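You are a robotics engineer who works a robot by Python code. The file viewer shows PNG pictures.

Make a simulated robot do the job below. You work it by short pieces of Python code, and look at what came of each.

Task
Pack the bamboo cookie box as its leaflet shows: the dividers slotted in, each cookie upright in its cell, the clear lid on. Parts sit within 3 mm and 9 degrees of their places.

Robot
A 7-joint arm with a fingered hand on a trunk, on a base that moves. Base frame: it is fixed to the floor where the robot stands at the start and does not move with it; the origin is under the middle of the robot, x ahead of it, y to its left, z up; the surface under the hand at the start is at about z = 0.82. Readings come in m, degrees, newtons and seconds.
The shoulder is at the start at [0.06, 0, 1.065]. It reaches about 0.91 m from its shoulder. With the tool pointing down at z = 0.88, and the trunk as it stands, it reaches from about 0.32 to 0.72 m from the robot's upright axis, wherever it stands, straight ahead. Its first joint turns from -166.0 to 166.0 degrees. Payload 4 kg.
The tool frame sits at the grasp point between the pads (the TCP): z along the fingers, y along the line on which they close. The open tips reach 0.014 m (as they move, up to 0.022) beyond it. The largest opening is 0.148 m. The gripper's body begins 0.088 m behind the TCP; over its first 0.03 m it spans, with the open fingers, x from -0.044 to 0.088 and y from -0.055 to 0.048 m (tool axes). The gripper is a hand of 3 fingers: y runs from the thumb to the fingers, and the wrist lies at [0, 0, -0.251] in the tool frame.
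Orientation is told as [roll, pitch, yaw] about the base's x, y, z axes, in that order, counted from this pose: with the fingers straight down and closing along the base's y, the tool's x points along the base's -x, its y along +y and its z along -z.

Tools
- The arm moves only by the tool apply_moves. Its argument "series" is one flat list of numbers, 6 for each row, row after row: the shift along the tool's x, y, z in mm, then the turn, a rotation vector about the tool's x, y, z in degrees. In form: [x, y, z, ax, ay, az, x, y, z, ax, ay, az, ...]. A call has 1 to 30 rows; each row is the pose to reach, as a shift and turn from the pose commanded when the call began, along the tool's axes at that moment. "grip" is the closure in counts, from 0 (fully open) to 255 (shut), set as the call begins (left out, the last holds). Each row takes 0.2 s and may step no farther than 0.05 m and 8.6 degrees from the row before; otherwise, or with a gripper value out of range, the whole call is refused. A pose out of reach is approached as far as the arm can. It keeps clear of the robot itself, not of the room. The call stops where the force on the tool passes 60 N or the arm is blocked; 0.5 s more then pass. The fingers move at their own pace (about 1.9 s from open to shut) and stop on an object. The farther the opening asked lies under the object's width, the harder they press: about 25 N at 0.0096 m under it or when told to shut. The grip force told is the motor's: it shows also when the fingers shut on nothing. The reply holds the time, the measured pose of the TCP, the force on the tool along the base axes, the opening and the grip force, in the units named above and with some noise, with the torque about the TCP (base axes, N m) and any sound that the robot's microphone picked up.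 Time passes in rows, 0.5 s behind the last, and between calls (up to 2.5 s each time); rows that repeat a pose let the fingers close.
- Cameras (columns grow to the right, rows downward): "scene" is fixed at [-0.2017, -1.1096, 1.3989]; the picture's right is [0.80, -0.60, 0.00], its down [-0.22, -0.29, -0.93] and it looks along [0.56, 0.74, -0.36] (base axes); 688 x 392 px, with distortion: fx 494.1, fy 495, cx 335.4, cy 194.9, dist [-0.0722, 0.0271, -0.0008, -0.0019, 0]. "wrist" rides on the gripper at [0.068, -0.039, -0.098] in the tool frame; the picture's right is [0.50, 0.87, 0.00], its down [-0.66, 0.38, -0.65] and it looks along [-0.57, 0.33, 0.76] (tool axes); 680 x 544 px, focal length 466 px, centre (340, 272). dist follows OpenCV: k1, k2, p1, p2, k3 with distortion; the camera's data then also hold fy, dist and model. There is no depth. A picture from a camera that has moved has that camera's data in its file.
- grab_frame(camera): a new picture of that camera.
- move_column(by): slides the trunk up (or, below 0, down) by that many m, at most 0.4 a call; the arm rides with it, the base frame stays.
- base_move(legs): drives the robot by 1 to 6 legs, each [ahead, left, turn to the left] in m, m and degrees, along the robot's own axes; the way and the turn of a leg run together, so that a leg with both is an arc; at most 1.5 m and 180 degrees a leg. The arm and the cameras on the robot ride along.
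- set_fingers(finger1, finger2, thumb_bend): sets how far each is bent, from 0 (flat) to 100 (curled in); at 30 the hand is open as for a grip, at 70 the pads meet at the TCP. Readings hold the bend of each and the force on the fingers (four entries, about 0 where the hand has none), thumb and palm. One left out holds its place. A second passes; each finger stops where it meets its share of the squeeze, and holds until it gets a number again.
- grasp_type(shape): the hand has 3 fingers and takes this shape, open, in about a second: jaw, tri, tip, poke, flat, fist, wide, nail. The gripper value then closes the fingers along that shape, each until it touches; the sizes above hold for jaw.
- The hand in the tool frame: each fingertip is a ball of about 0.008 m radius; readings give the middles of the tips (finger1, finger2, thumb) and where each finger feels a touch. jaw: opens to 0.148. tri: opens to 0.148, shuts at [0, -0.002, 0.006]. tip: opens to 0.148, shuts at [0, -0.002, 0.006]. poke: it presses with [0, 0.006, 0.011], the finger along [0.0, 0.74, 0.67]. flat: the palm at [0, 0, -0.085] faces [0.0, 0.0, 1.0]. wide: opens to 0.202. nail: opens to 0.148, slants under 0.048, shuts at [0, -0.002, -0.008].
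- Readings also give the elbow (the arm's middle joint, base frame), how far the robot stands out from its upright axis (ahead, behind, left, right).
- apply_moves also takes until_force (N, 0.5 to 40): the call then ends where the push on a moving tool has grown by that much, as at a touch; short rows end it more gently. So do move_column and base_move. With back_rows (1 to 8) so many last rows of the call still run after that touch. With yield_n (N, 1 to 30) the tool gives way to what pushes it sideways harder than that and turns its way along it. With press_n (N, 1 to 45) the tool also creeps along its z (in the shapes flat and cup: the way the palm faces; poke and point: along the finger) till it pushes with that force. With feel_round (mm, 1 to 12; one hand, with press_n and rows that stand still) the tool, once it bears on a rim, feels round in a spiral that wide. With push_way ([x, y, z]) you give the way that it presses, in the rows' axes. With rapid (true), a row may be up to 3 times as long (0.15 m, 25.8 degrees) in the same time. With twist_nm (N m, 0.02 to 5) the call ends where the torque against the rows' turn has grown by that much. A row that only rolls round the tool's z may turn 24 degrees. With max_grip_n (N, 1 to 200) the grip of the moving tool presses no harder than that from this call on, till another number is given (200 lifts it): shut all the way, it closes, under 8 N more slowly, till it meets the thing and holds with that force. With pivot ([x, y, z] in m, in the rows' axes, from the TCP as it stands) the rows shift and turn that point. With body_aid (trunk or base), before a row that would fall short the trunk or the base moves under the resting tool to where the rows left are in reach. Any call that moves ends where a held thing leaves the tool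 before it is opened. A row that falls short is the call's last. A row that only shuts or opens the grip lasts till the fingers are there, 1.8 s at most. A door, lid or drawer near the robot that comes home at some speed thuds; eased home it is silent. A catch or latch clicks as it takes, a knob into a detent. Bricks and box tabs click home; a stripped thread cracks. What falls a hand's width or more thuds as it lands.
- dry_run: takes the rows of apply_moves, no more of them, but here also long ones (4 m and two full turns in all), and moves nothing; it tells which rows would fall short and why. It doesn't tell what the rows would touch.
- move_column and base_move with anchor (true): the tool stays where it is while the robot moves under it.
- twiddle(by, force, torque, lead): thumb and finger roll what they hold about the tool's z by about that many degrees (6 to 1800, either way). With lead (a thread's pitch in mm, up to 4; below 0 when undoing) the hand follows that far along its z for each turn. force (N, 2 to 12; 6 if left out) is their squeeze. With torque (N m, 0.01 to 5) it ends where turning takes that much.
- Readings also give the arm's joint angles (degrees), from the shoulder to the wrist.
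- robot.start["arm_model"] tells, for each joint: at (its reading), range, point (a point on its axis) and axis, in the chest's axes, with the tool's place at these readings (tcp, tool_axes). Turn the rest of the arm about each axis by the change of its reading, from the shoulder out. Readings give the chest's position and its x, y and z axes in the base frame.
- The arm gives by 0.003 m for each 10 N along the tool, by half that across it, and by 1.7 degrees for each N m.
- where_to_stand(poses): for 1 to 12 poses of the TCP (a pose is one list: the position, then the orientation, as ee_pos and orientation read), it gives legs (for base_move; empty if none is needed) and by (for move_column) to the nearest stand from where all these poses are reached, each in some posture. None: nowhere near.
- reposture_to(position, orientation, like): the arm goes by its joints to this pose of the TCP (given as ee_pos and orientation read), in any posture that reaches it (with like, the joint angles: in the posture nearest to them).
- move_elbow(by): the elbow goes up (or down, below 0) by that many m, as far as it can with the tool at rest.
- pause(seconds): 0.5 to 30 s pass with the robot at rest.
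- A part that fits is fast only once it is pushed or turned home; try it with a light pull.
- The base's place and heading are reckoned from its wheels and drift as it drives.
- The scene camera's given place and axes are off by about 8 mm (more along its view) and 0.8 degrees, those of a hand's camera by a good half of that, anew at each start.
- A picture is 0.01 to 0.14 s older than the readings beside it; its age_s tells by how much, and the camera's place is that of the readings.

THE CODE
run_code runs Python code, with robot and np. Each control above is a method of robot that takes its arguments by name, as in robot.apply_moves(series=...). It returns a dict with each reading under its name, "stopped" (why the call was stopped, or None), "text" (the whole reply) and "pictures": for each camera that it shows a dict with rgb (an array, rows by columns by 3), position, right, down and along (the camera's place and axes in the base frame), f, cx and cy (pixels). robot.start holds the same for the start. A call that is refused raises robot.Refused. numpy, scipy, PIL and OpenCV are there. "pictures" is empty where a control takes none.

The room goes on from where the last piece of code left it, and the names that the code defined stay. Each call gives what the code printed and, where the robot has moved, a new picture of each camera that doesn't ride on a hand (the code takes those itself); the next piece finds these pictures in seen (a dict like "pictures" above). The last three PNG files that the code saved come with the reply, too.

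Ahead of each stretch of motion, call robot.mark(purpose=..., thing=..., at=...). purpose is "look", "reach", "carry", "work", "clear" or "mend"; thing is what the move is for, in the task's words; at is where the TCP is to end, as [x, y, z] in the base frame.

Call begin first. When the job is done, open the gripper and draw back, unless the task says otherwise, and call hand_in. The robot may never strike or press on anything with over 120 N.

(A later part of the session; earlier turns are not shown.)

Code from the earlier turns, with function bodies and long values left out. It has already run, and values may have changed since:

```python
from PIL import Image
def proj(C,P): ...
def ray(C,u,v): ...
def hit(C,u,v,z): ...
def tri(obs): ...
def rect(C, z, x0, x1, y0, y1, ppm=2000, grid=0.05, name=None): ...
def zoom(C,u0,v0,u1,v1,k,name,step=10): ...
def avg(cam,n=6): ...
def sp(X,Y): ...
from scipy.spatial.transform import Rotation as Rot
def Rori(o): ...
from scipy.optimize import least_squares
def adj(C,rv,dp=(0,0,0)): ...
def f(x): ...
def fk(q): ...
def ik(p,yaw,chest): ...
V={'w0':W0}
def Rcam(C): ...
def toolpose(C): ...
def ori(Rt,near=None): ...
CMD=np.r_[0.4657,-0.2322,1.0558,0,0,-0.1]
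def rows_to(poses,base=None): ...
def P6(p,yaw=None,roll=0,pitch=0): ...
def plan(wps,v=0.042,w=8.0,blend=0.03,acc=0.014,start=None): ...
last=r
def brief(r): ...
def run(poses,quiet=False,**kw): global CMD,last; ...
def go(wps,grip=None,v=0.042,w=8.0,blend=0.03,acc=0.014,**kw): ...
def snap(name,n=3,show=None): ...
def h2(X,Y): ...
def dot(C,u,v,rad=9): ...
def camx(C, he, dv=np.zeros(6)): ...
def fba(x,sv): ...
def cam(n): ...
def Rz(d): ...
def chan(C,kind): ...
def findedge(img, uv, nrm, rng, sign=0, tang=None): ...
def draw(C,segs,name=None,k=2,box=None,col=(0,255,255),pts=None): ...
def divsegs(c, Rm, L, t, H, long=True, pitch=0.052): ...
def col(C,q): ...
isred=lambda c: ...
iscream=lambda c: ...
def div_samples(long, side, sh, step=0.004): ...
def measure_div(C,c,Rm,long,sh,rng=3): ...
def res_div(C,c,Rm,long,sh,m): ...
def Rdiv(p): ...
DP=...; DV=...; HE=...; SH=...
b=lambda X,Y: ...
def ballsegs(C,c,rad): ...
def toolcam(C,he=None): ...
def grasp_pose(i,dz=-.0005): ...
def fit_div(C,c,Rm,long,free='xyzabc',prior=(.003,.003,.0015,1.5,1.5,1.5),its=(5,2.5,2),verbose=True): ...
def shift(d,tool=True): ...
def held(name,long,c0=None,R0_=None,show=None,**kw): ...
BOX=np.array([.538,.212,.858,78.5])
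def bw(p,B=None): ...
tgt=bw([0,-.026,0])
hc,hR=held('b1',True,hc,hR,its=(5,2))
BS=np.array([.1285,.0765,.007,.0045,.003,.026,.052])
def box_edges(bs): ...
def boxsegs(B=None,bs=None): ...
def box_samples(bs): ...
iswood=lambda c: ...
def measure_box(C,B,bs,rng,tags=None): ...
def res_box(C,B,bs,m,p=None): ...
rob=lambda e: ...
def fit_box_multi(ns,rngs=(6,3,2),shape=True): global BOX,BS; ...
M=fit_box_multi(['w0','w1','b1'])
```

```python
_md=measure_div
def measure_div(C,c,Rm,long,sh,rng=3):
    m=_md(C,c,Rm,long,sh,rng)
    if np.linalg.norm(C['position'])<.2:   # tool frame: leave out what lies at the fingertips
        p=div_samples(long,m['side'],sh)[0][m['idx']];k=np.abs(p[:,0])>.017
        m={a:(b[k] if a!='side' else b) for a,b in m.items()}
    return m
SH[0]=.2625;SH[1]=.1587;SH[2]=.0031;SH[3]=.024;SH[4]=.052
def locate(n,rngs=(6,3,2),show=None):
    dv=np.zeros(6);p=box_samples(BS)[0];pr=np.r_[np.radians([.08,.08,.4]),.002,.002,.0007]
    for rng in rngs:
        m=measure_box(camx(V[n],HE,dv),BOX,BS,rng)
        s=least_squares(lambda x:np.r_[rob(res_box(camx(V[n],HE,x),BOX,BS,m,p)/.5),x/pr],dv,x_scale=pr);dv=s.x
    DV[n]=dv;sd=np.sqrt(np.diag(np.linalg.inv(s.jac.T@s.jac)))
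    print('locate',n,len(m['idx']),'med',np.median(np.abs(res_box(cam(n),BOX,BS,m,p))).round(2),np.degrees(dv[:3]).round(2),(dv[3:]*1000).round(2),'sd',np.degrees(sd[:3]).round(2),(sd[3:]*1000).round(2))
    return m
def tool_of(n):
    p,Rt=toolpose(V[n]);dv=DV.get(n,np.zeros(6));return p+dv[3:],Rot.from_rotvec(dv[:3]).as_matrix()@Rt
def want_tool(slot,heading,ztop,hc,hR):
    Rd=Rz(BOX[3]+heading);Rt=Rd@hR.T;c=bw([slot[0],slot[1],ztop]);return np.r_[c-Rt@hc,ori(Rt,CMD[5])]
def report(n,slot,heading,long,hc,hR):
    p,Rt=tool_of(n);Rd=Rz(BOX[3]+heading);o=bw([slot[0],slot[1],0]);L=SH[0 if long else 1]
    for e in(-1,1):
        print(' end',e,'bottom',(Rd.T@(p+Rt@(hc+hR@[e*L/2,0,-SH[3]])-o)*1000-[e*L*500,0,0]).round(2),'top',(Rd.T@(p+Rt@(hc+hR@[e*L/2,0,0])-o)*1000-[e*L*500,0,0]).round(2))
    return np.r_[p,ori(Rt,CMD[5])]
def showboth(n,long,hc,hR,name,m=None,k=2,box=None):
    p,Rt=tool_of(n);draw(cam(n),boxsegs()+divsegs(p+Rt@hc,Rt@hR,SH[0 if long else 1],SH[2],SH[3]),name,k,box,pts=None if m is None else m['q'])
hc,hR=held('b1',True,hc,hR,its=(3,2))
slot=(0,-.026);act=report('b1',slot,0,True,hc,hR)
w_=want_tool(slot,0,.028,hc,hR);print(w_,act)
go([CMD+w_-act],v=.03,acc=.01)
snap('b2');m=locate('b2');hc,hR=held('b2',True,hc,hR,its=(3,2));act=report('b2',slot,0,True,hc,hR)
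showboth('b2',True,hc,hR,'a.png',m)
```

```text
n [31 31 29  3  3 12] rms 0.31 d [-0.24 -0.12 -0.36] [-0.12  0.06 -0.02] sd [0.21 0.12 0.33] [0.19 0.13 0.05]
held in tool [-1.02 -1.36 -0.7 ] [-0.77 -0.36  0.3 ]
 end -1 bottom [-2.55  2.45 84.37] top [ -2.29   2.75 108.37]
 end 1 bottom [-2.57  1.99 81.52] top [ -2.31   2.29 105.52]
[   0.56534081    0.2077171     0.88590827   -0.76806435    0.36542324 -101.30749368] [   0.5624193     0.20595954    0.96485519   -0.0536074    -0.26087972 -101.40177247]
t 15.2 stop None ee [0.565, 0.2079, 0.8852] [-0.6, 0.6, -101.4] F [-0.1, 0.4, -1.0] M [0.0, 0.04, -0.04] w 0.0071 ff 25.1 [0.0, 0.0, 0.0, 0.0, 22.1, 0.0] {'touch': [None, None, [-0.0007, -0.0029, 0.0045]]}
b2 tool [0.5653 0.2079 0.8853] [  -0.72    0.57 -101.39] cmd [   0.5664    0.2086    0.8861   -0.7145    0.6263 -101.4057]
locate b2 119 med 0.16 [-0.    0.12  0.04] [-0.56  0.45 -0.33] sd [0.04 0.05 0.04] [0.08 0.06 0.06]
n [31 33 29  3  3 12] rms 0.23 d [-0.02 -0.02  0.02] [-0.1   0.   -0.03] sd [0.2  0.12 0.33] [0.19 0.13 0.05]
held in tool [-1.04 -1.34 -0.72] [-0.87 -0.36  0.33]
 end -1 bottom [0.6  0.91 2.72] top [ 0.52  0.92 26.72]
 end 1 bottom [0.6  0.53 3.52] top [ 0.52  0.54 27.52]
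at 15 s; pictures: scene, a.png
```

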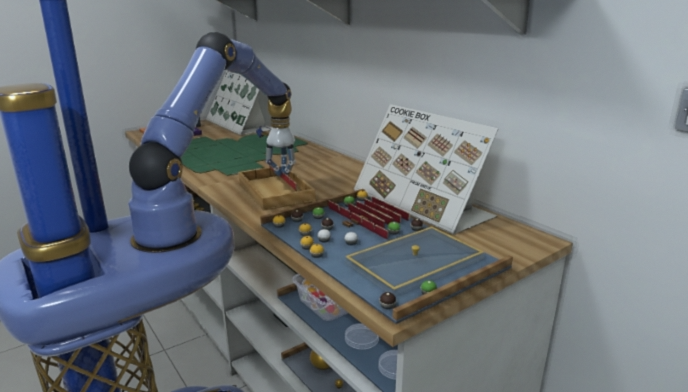

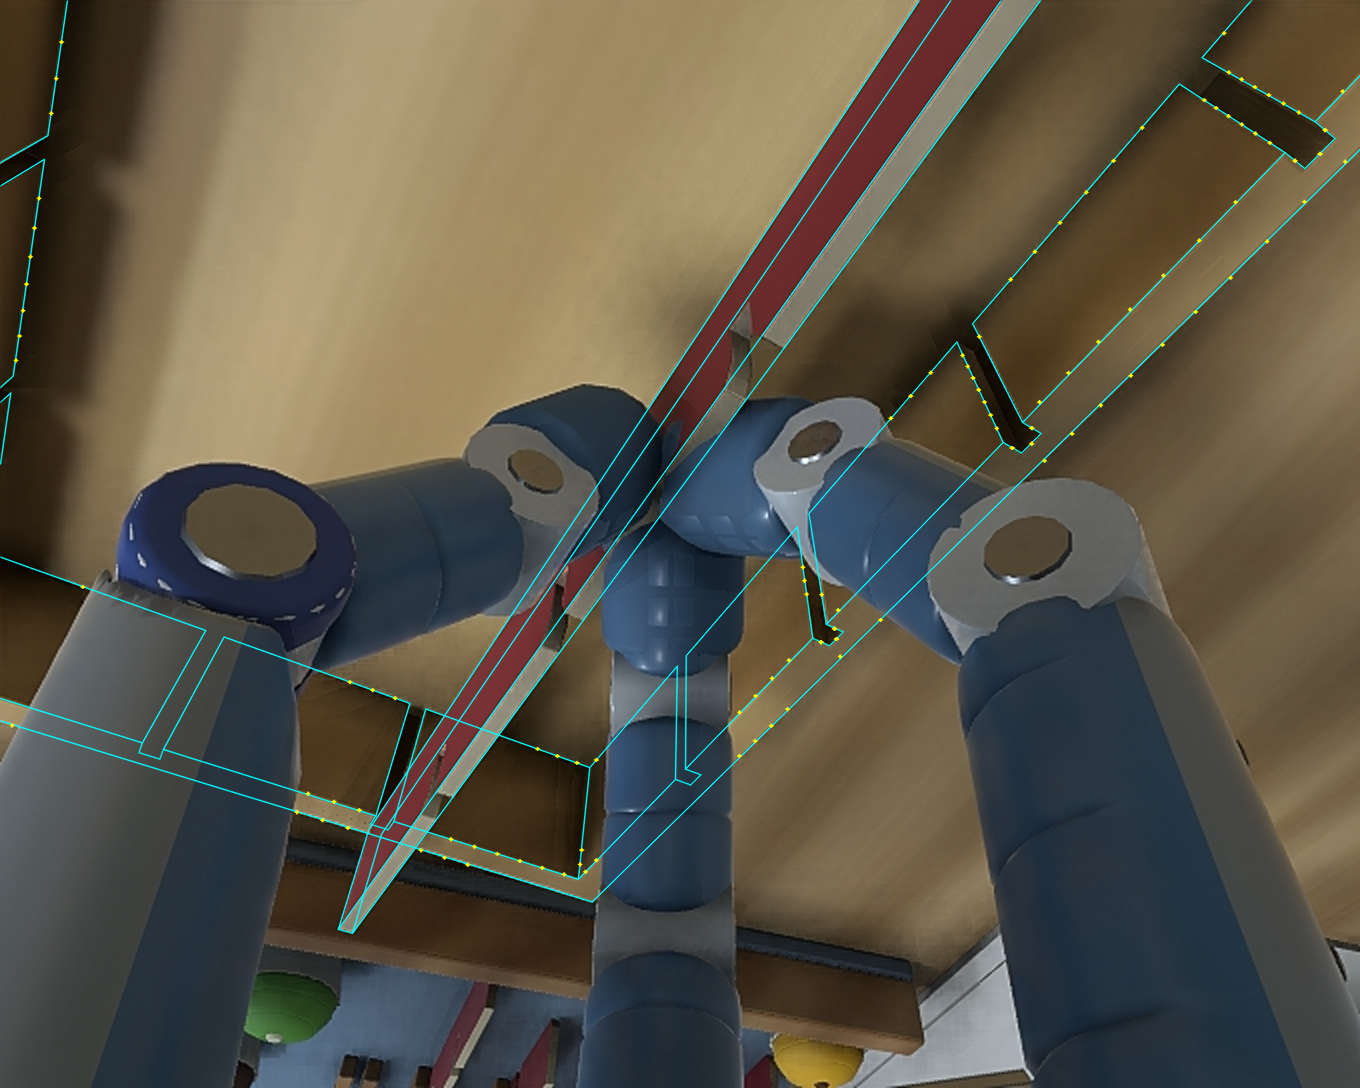

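```python
robot.mark(purpose='work',thing='first long divider',at=[float(tgt[0]),float(tgt[1]),0.848])
w_=want_tool(slot,0,.026,hc,hR);q0=CMD+w_-act;print(q0-CMD)
dn=lambda q,d:q-np.array([0,0,d,0,0,0])
r=run([q0]+[dn(q0,d) for d in (.002,.004,.007,.011,.016,.021,.026,.030,.033,.035,.037,.038)],until_force=4)
snap('b3');m=locate('b3');hc2,hR2=held('b3',True,hc,hR,its=(5,3,2));act=report('b3',slot,0,True,hc2,hR2)
showboth('b3',True,hc2,hR2,'a.png',m);print(r['text'])
```

```text
[ 0.00060946 -0.00065912 -0.00112381 -0.01927463 -0.1741262   0.08303516]
t 18.0 stop None ee [0.5664, 0.2087, 0.8485] [-0.5, 0.6, -101.4] F [-0.5, -0.1, 2.0] M [-0.04, -0.03, 0.03] w 0.0071 ff 25.1 [0.0, 0.0, 0.0, 0.1, 22.7, 0.1] {'touch': [None, None, [0.0, -0.0034, 0.0049]]}
b3 tool [0.5667 0.2081 0.848 ] [  -0.72    0.53 -101.31] cmd [   0.567     0.2079    0.8469   -0.7337    0.4522 -101.3227]
locate b3 96 med 0.18 [-0.01  0.07 -0.07] [-0.85  0.4  -0.56] sd [0.04 0.05 0.04] [0.07 0.06 0.08]
n [25 32 20  0  0 12] rms 0.2 d [-0.08 -0.03 -0.01] [ 0.31  0.37 -0.12] sd [0.25 0.15 0.43] [0.23 0.22 0.08]
held in tool [-1.12 -1.31 -0.71] [-0.55 -0.73  0.45]
 end -1 bottom [  0.7    0.23 -33.95] top [ 0.79  0.13 -9.95]
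 end 1 bottom [  0.69  -0.78 -34.99] top [  0.79  -0.88 -10.99]
time: 18.0
ee_pos: [0.5664, 0.2087, 0.8485]
orientation: [-0.5, 0.6, -101.4]
force: [-0.5, -0.1, 2.0]
moment: [-0.04, -0.03, 0.03]
gripper_width: 0.0071
finger_force: 25.1
shape: jaw
bend: [71.0, 71.0, 69.0]
finger forces: [0.0, 0.0, 0.0, 0.1, 22.7, 0.1]
fingertips: [[0.0057, 0.0042, 0.0034], [-0.0049, 0.005, 0.0019], [0.0005, -0.0078, 0.0042]]
touch: [-, -, [0.0, -0.0034, 0.0049]]
joint angles: [-30.3, 46.5, -2.2, 81.7, 3.1, 51.9, 38.2]
elbow: [0.3243, 0.0777, 1.2688]
joints allow a turn about the tool's z of: [160.0, -250.0]
trunk travel left (down, up): [-0.5, 0.09]
robot x, y, heading: [0.0276, -0.0593, 0.1]
stands out: [0.593, 0.317, 0.368, 0.305]
chest position: [0.0308, -0.0574, 1.0648]
chest axes: [[1.0, -0.0004, 0.0], [0.0004, 1.0, -0.0001], [0.0, 0.0001, 1.0]]
at 18 s; pictures: scene, a.png
```

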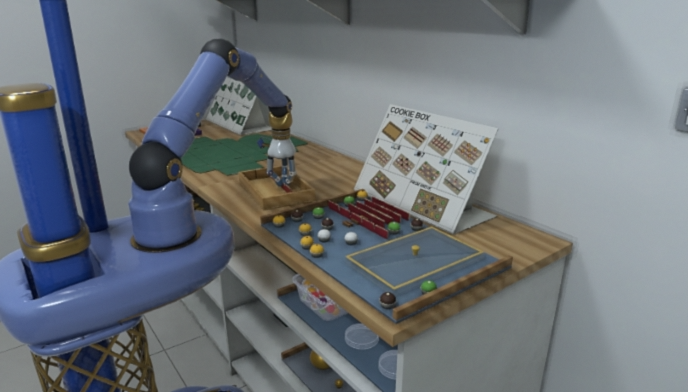

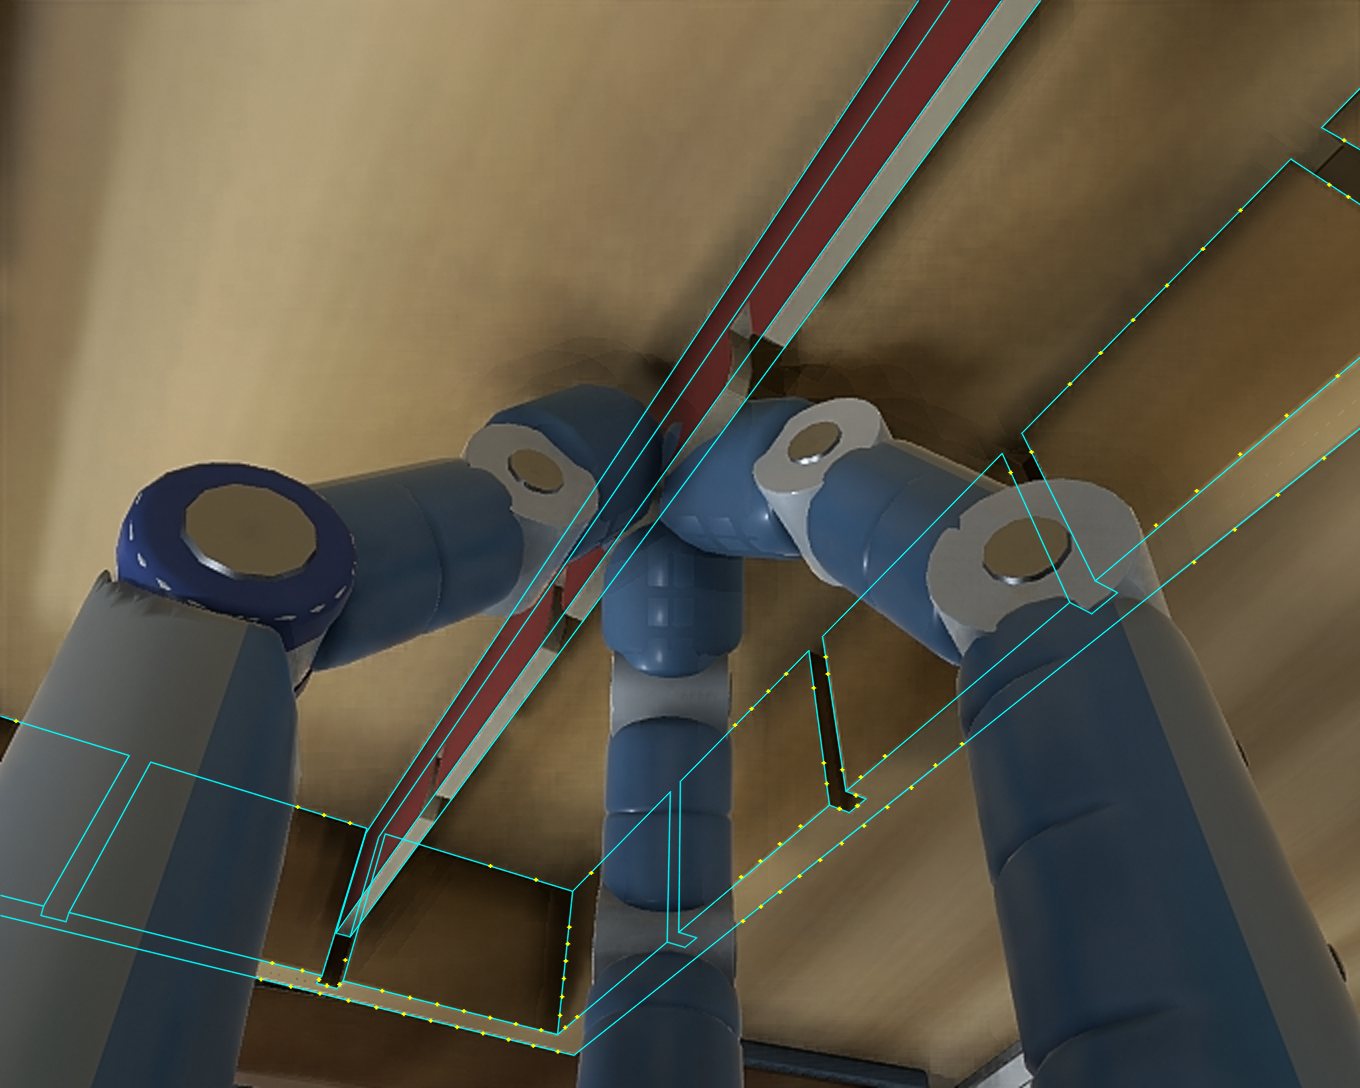

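```python
robot.mark(purpose='clear',thing='first long divider',at=[float(CMD[0]),float(CMD[1]),0.89])
run([CMD.copy()],grip=203);print(last['fingertips'])
go([shift([0,0,.04],False)],v=.025,acc=.008)
snap('b4');m=locate('b4')
c,Rm,md=fit_div(cam('b4'),bw([0,-.026,-.010]),Rz(BOX[3]),True)
draw(cam('b4'),boxsegs()+divsegs(c,Rm,SH[0],SH[2],SH[3]),'a.png',2,pts=md['q'])
```

```text
t 19.6 stop None ee [0.567, 0.2088, 0.8472] [-0.5, 0.6, -101.4] F [-0.1, -0.1, -0.5] M [-0.01, 0.01, -0.01] w 0.0299 ff 0.0 [0.1, 0.0, 0.1, 0.0, 0.0, 0.0] {}
[[0.0199, 0.0103, 0.0065], [-0.0189, 0.012, 0.0064], [-0.0006, -0.0228, 0.0056]]
t 20.9 stop None ee [0.567, 0.208, 0.8879] [-0.5, 0.6, -101.4] F [-0.4, 0.5, -0.5] M [0.02, 0.0, -0.03] w 0.0299 ff 0.1 [0.1, 0.0, 0.0, 0.0, 0.0, 0.0] {}
b4 tool [0.5659 0.208  0.887 ] [  -0.73    0.59 -101.41] cmd [   0.567     0.2079    0.8869   -0.7337    0.4522 -101.3227]
locate b4 147 med 0.13 [0.01 0.06 0.04] [ 0.27 -0.27 -0.28] sd [0.04 0.05 0.03] [0.08 0.06 0.06]
n [ 3 37 11  0  0 10] rms 0.1 d [ 0.67 -0.04 -0.47] [-0.46  0.15 -0.07] sd [0.37 0.2  0.78] [0.34 0.37 0.1 ]
at 21 s; pictures: scene, a.png
```

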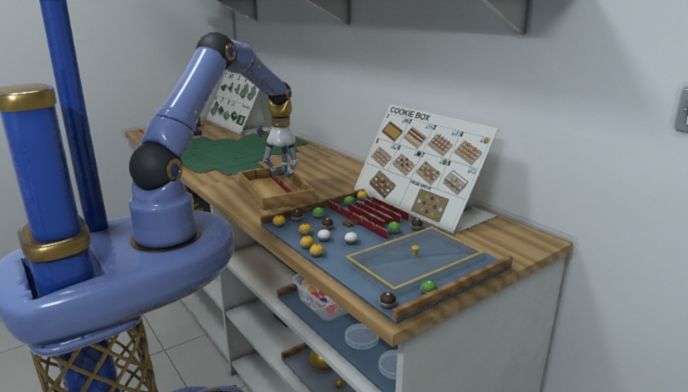

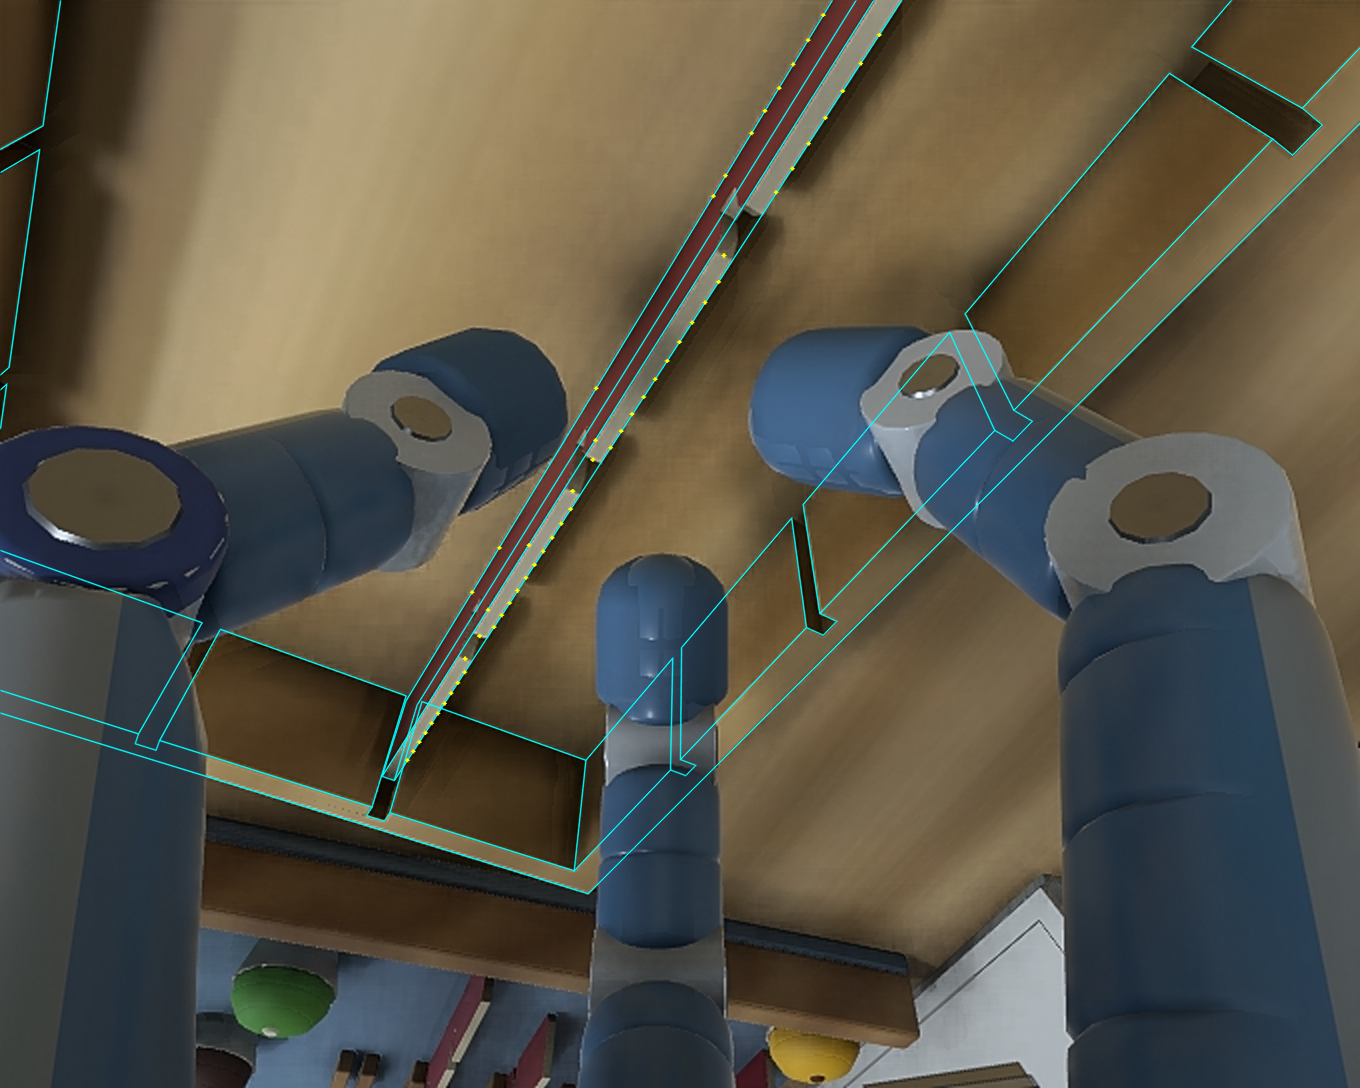

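```python
CMD[:3]+=[-.001,.0001,-.0003]
def pick_div(i,yaw_via=None,via=None):
    global hc,hR
    G=grasp_pose(i);nm=['first long','second long','first short','second short','third short','fourth short'][i]+' divider'
    robot.mark(purpose='reach',thing=nm,at=[float(x) for x in G[:3]])
    a=CMD.copy();a[2]=.915;a[:2]+=(G[:2]-a[:2])*.08
    wp=[a,G+[0,0,.065,0,0,0],G+[0,0,.012,0,0,0],G]
    ps=plan(wp[:3],blend=[.04,.04]);run(ps,grip=203,quiet=True)
    n='p%d'%i;snap(n);long=i<2
    c,Rm,m=fit_div(cam(n),DP[i,:3],Rdiv(DP[i]),long)
    p,Rt=tool_of(n);e=Rt.T@(c-p);print('in tool',(e*1000).round(2),Rot.from_matrix(Rt.T@Rm@np.diag([1,-1,-1])).as_rotvec(degrees=True).round(2))
    draw(cam(n),divsegs(c,Rm,SH[0 if long else 1],SH[2],SH[3]),'a.png',2,pts=m['q'])
    return e
e=pick_div(1)
```

```text
p1 tool [ 0.5796 -0.1562  0.8631] [ -0.03   0.01 -91.48] cmd [  0.5803  -0.156    0.864    0.       0.     -91.2877]
n [38 40 35  3  3  8] rms 0.13 d [-0.1  -1.99 -2.05] [ 0.11  0.09 -0.1 ] sd [0.22 0.13 0.41] [0.19 0.16 0.05]
in tool [ 0.12 -0.24 12.6 ] [-0.29 -0.09 -0.09]
at 24 s; pictures: scene, a.png
```

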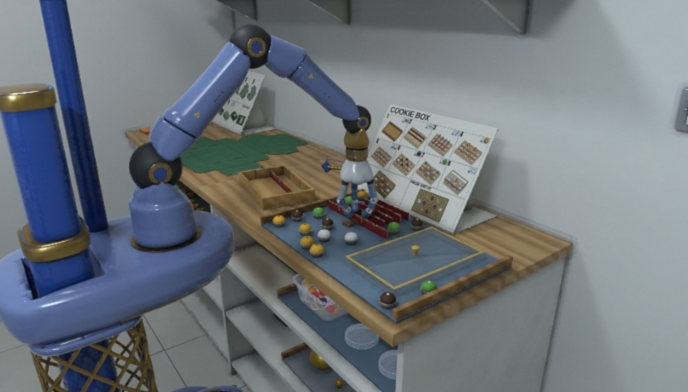

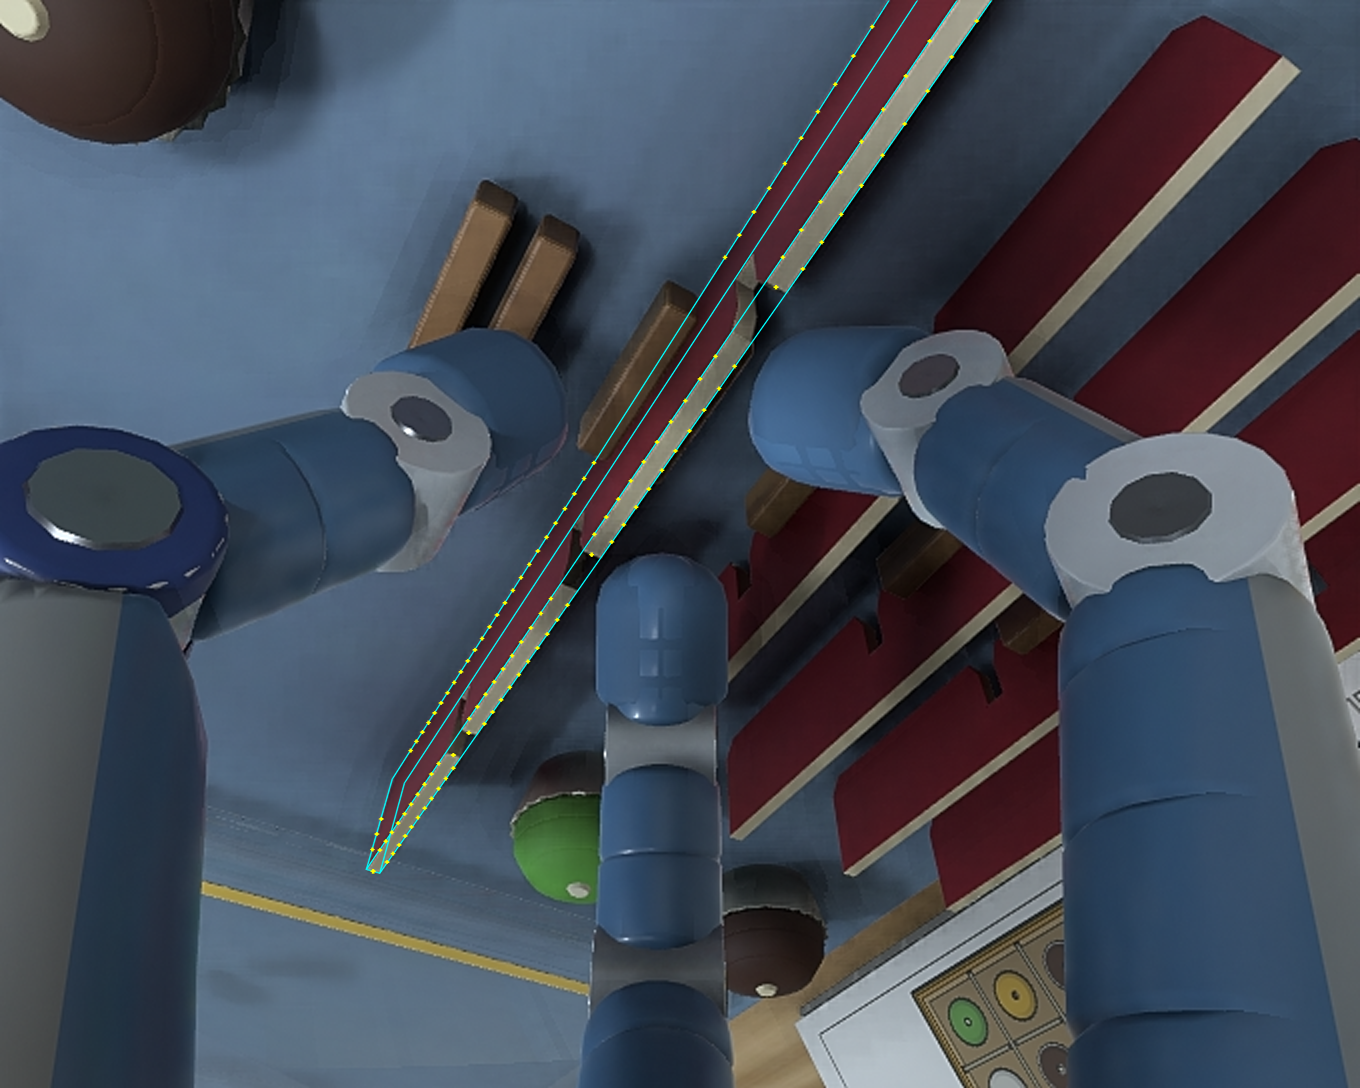

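```python
def grip_div(e,want=(0,-.0022,-.0007)):
    q=shift(e-np.array(want));q1=q.copy();q1[2]+=.007
    run([q1,dn(q1,.005),q],quiet=True)
    run([q.copy()],grip=255);print(last['fingertips'])
def carry_div(i,slot,heading,yaw):
    global hc,hR
    long=i<2;t=bw([slot[0],slot[1],0]);nm=['first long','second long','first short','second short','third short','fourth short'][i]+' divider'
    robot.mark(purpose='carry',thing=nm,at=[float(t[0]),float(t[1]),.848])
    a=shift([0,0,.03],False);b=shift([0,0,.075],False);b[:2]+=(t[:2]-b[:2])*.1
    h0=np.array([-.0008,-.0014,-.0007]);c=want_tool(slot,heading,.045,h0,np.diag([1.,-1,-1]));c[5]+=360*np.round((yaw-c[5])/360)
    d=c+[0,0,.03,0,0,0];d[:2]+=(b[:2]-d[:2])*.08
    ps=plan([a,b,d,c],blend=[.012,.04,.03],acc=.011)
    run(ps)
    n='c%d'%i;snap(n);m=locate(n);hc,hR=held(n,long,h0,None,its=(10,4,2),prior=(.003,.003,.0015,4,1.5,1.5));act=report(n,slot,heading,long,hc,hR)
    showboth(n,long,hc,hR,'a.png',m);return act
grip_div(e)
slot=(0,.026);act=carry_div(1,slot,0,-101.5)
```

```text
t 26.4 stop None ee [0.5821, -0.1573, 0.8512] [0.3, 0.0, -91.3] F [0.4, 0.0, 0.5] M [-0.03, -0.07, -0.03] w 0.0096 ff 25.1 [21.2, 21.2, 0.0, 0.0, 20.2, 0.0] {'touch': [[0.0152, 0.0052, 0.0148], [-0.0149, 0.0048, 0.0141], [-0.0011, -0.0099, 0.0147]]}
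[[0.0151, 0.0088, 0.0055], [-0.0142, 0.0079, 0.006], [-0.0003, -0.0101, 0.0058]]
t 29.7 stop None ee [0.5132, 0.2166, 0.9031] [0.2, 0.0, -101.7] F [-0.1, 0.3, -0.4] M [0.01, -0.01, 0.0] w 0.0092 ff 24.7 [0.1, 0.1, 0.1, 0.1, 22.6, 0.0] {'touch': [None, None, [-0.0002, -0.002, 0.0037]]}
c1 tool [0.5144 0.2163 0.902 ] [   0.19    0.04 -101.79] cmd [   0.5144    0.2179    0.9029    0.        0.     -101.6024]
locate c1 164 med 0.2 [0.01 0.04 0.03] [-0.54  0.34  0.46] sd [0.04 0.04 0.03] [0.08 0.1  0.09]
n [31 33 29  3  3 12] rms 0.21 d [ 0.23 -1.23  1.77] [-0.39  0.01  0.33] sd [0.2  0.13 0.33] [0.19 0.13 0.05]
held in tool [-0.57 -0.17 -2.47] [-0.39 -0.01 -0.33]
 end -1 bottom [-1.18 -1.57 22.24] top [-1.19 -1.35 46.24]
 end 1 bottom [-1.18 -0.8  22.35] top [-1.19 -0.57 46.35]
at 30 s; pictures: scene, a.png
```

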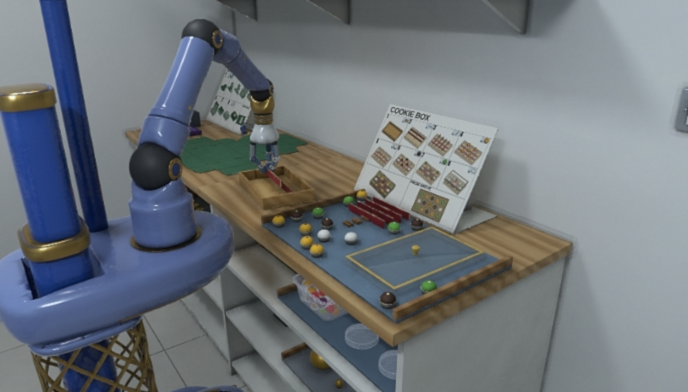

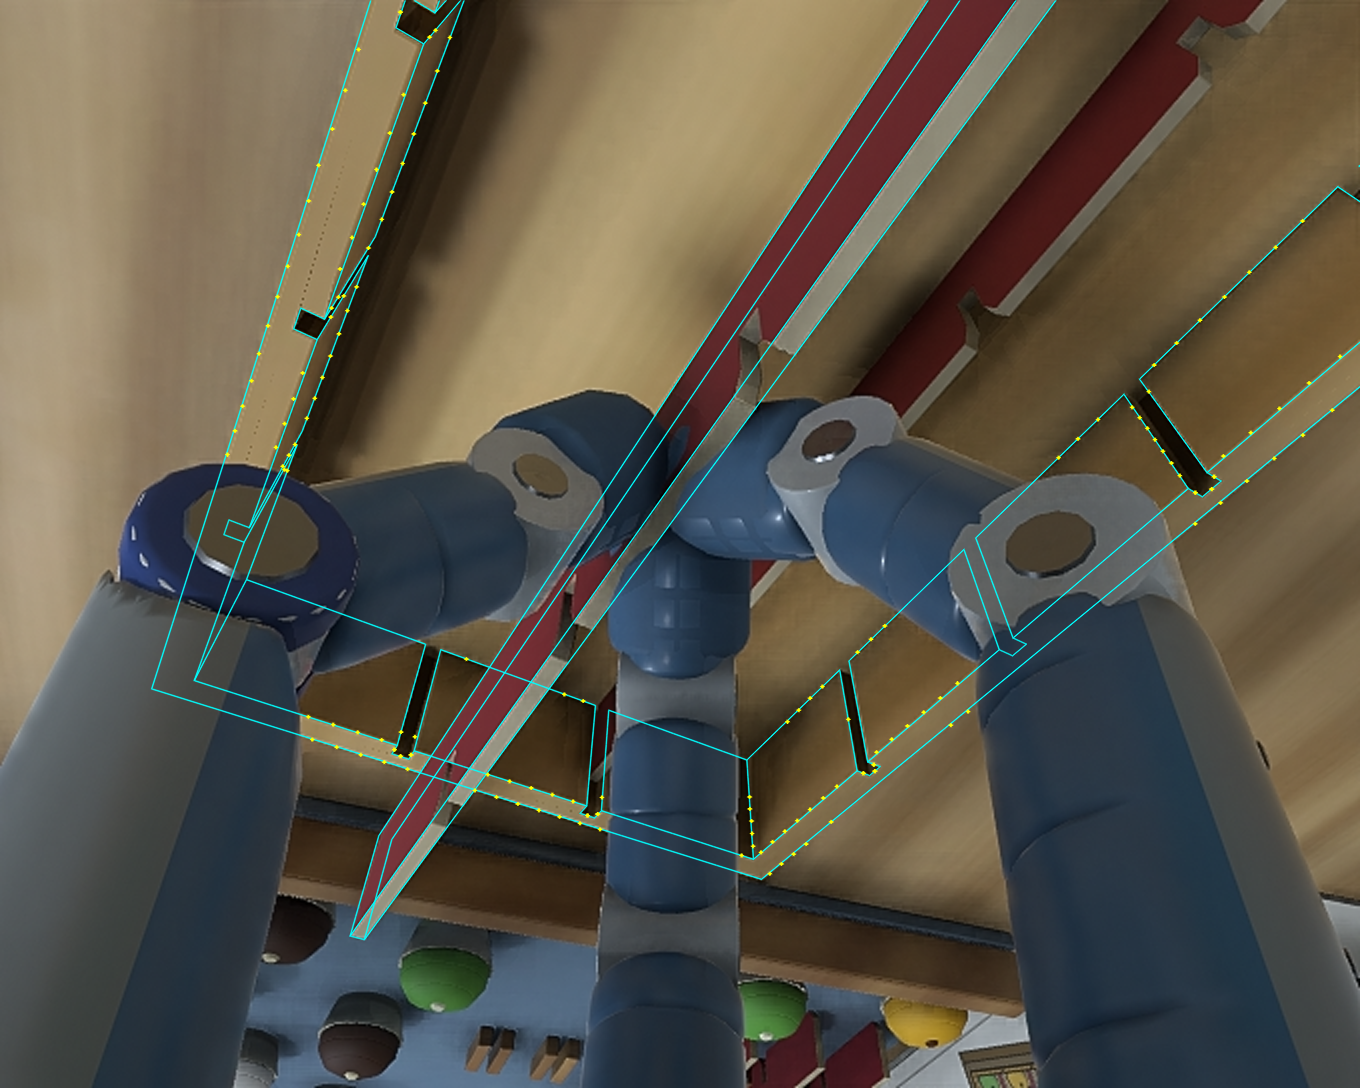

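```python
def hover_div(i,slot,heading,act):
    global hc,hR
    long=i<2;w_=want_tool(slot,heading,.0275,hc,hR);q=CMD+w_-act
    go([q+[0,0,.008,0,0,0],q],v=.01,acc=.006,blend=.004,quiet=True)
    n='h%d'%i;snap(n);m=locate(n);hc,hR=held(n,long,hc,hR,its=(3,2));act=report(n,slot,heading,long,hc,hR)
    showboth(n,long,hc,hR,'a.png',m);return act
def insert_div(i,slot,heading,act,f=4):
    long=i<2;t=bw([slot[0],slot[1],0]);nm=['first long','second long','first short','second short','third short','fourth short'][i]+' divider'
    robot.mark(purpose='work',thing=nm,at=[float(t[0]),float(t[1]),.848])
    q0=CMD+want_tool(slot,heading,.026,hc,hR)-act;print('corr',((q0-CMD)*[1e3,1e3,1e3,1,1,1]).round(2))
    r=run([q0]+[dn(q0,d) for d in (.002,.004,.007,.011,.015,.019,.023,.027,.030,.033,.035,.037)],until_force=f)
    n='i%d'%i;snap(n);m=locate(n);c2,R2=held(n,long,hc,hR,its=(5,3,2),prior=(.001,.001,.001,1,.5,.5));a=report(n,slot,heading,long,c2,R2)
    showboth(n,long,c2,R2,'b.png',m);return a
act=hover_div(1,slot,0,act)
d=want_tool(slot,0,.026,hc,hR)-act
if np.abs(d[:2]).max()<.0015 and abs(d[5])<.4: act=insert_div(1,slot,0,act)
```

```text
h1 tool [0.513  0.2187 0.8825] [  -0.51   -0.11 -101.82] cmd [   0.5137    0.2193    0.8841   -0.5293   -0.0268 -101.7724]
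locate h1 154 med 0.2 [-0.07  0.07  0.02] [-0.02  0.11  0.75] sd [0.04 0.04 0.03] [0.06 0.09 0.09]
n [31 33 29  3  3 12] rms 0.21 d [0.03 0.03 0.07] [-0.04 -0.02  0.01] sd [0.2  0.12 0.32] [0.19 0.13 0.05]
held in tool [-0.54 -0.19 -2.53] [-0.42  0.01 -0.34]
 end -1 bottom [0.81 0.12 3.56] top [ 0.88  0.06 27.56]
 end 1 bottom [0.8  0.79 2.75] top [ 0.88  0.73 26.75]
corr [ 0.22 -0.93 -1.15  0.14  0.18 -0.15]
t 33.7 stop None ee [0.5151, 0.2187, 0.8461] [-0.3, 0.2, -101.8] F [-0.6, -0.8, 0.0] M [-0.02, 0.01, -0.02] w 0.0091 ff 24.7 [0.0, 0.0, 0.0, 0.0, 22.8, 0.0] {'touch': [None, None, [0.0001, -0.0024, 0.0041]]}
i1 tool [0.5132 0.2187 0.8454] [  -0.39    0.3  -101.78] cmd [   0.5139    0.2184    0.846    -0.3919    0.1504 -101.9191]
locate i1 115 med 0.16 [-0.04  0.03 -0.03] [ 0.36 -0.37  0.25] sd [0.03 0.04 0.03] [0.03 0.06 0.09]
n [14 33 11  0  0 10] rms 0.21 d [0.21 0.13 0.3 ] [-0.25  0.36  0.03] sd [0.23 0.14 0.37] [0.3  0.19 0.07]
held in tool [-0.32 -0.33 -2.83] [-0.68 -0.35 -0.37]
 end -1 bottom [  0.67  -0.71 -33.96] top [ 0.7  -0.6  -9.96]
 end 1 bottom [  0.67   0.03 -34.36] top [  0.7    0.15 -10.36]
at 34 s; pictures: scene, a.png, b.png
```

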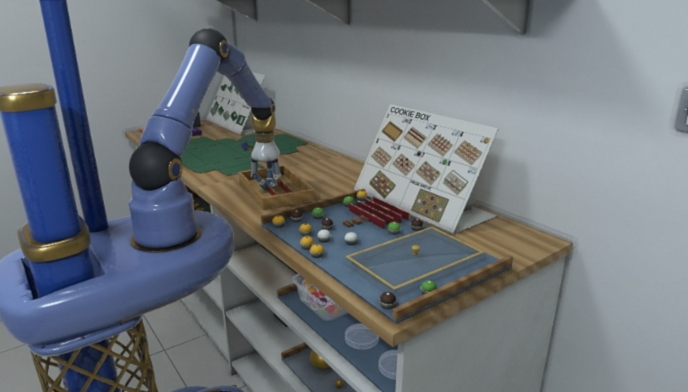

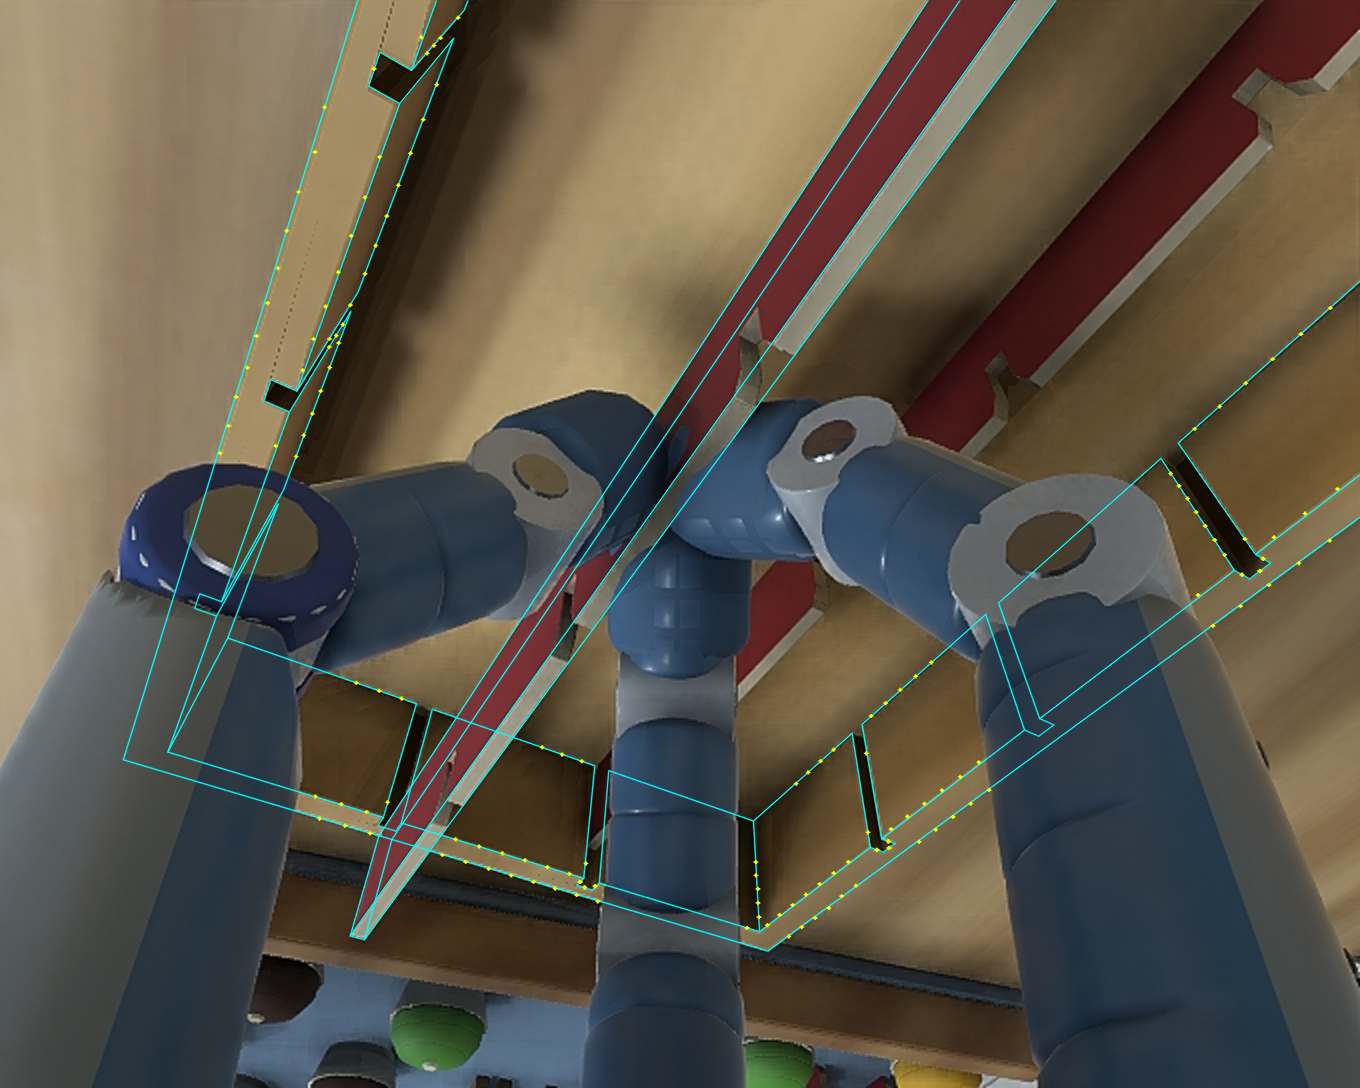

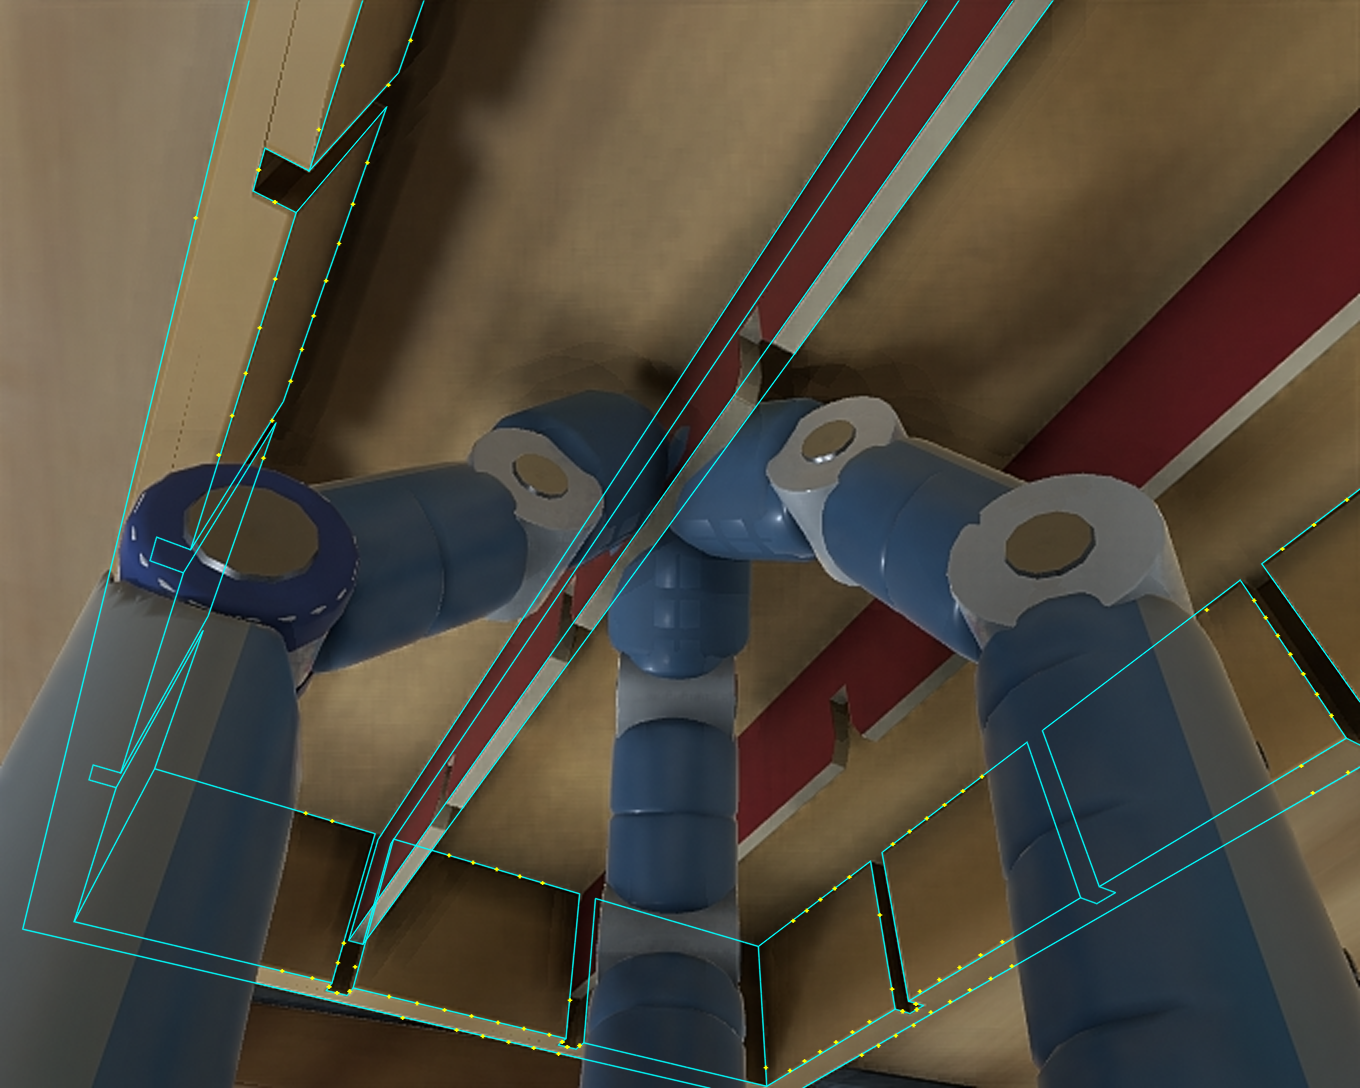

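```python
robot.mark(purpose='clear',thing='second long divider',at=[float(CMD[0]),float(CMD[1]),0.89])
run([CMD.copy()],grip=203)
def pick_div(i,grip=203):
    G=grasp_pose(i);nm=['first long','second long','first short','second short','third short','fourth short'][i]+' divider'
    a0=shift([0,0,.028],False)
    if i>2: a0[:3]+=Rori(CMD[3:])[:,1]*.0015
    ps0=[CMD+(a0-CMD)*np.array([1,1,f,1,1,1]) for f in (.12,.45,1)]
    run(ps0,quiet=True)
    robot.mark(purpose='reach',thing=nm,at=[float(x) for x in G[:3]])
    a=CMD.copy();a[2]=.92;a[:2]+=(G[:2]-a[:2])*.08
    run(plan([a,G+[0,0,.065,0,0,0],G+[0,0,.014,0,0,0]],blend=[.04,.04]),grip=grip,quiet=True)
    n='p%d'%i;snap(n);long=i<2
    c,Rm,m=fit_div(cam(n),DP[i,:3],Rdiv(DP[i]),long,prior=(.002,.002,.001,1,.15,.3))
    p,Rt=tool_of(n);e=Rt.T@(c-p);print('in tool',(e*1000).round(2),Rot.from_matrix(Rt.T@Rm@np.diag([1,-1,-1])).as_rotvec(degrees=True).round(2))
    draw(cam(n),divsegs(c,Rm,SH[0 if long else 1],SH[2],SH[3]),'a.png',2,pts=m['q'])
    return e
e=pick_div(2)
```

```text
t 34.9 stop None ee [0.5151, 0.2187, 0.8463] [-0.2, 0.2, -101.8] F [0.2, 0.8, -0.1] M [-0.02, -0.01, -0.01] w 0.0308 ff 0.0 [0.0, 0.1, 0.0, 0.0, 0.0, 0.1] {}
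p2 tool [ 0.6135 -0.1559  0.8652] [ -0.06  -0.07 -91.24] cmd [  0.6131  -0.1567   0.8661   0.       0.     -91.2816]
numpy/_core/fromnumeric.py:3860: RuntimeWarning: Mean of empty slice.
  return _methods._mean(a, axis=axis, dtype=dtype,
numpy/_core/_methods.py:144: RuntimeWarning: invalid value encountered in scalar divide
  ret = ret.dtype.type(ret / rcount)
n [0 0 0 0 0 0] rms nan d [0. 0. 0.] [0. 0. 0.] sd [2. 2. 1.] [1.   0.15 0.3 ]
in tool [-0.77 -3.37 12.65] [-0.5   0.07  0.04]
at 39 s; pictures: scene, a.png
```

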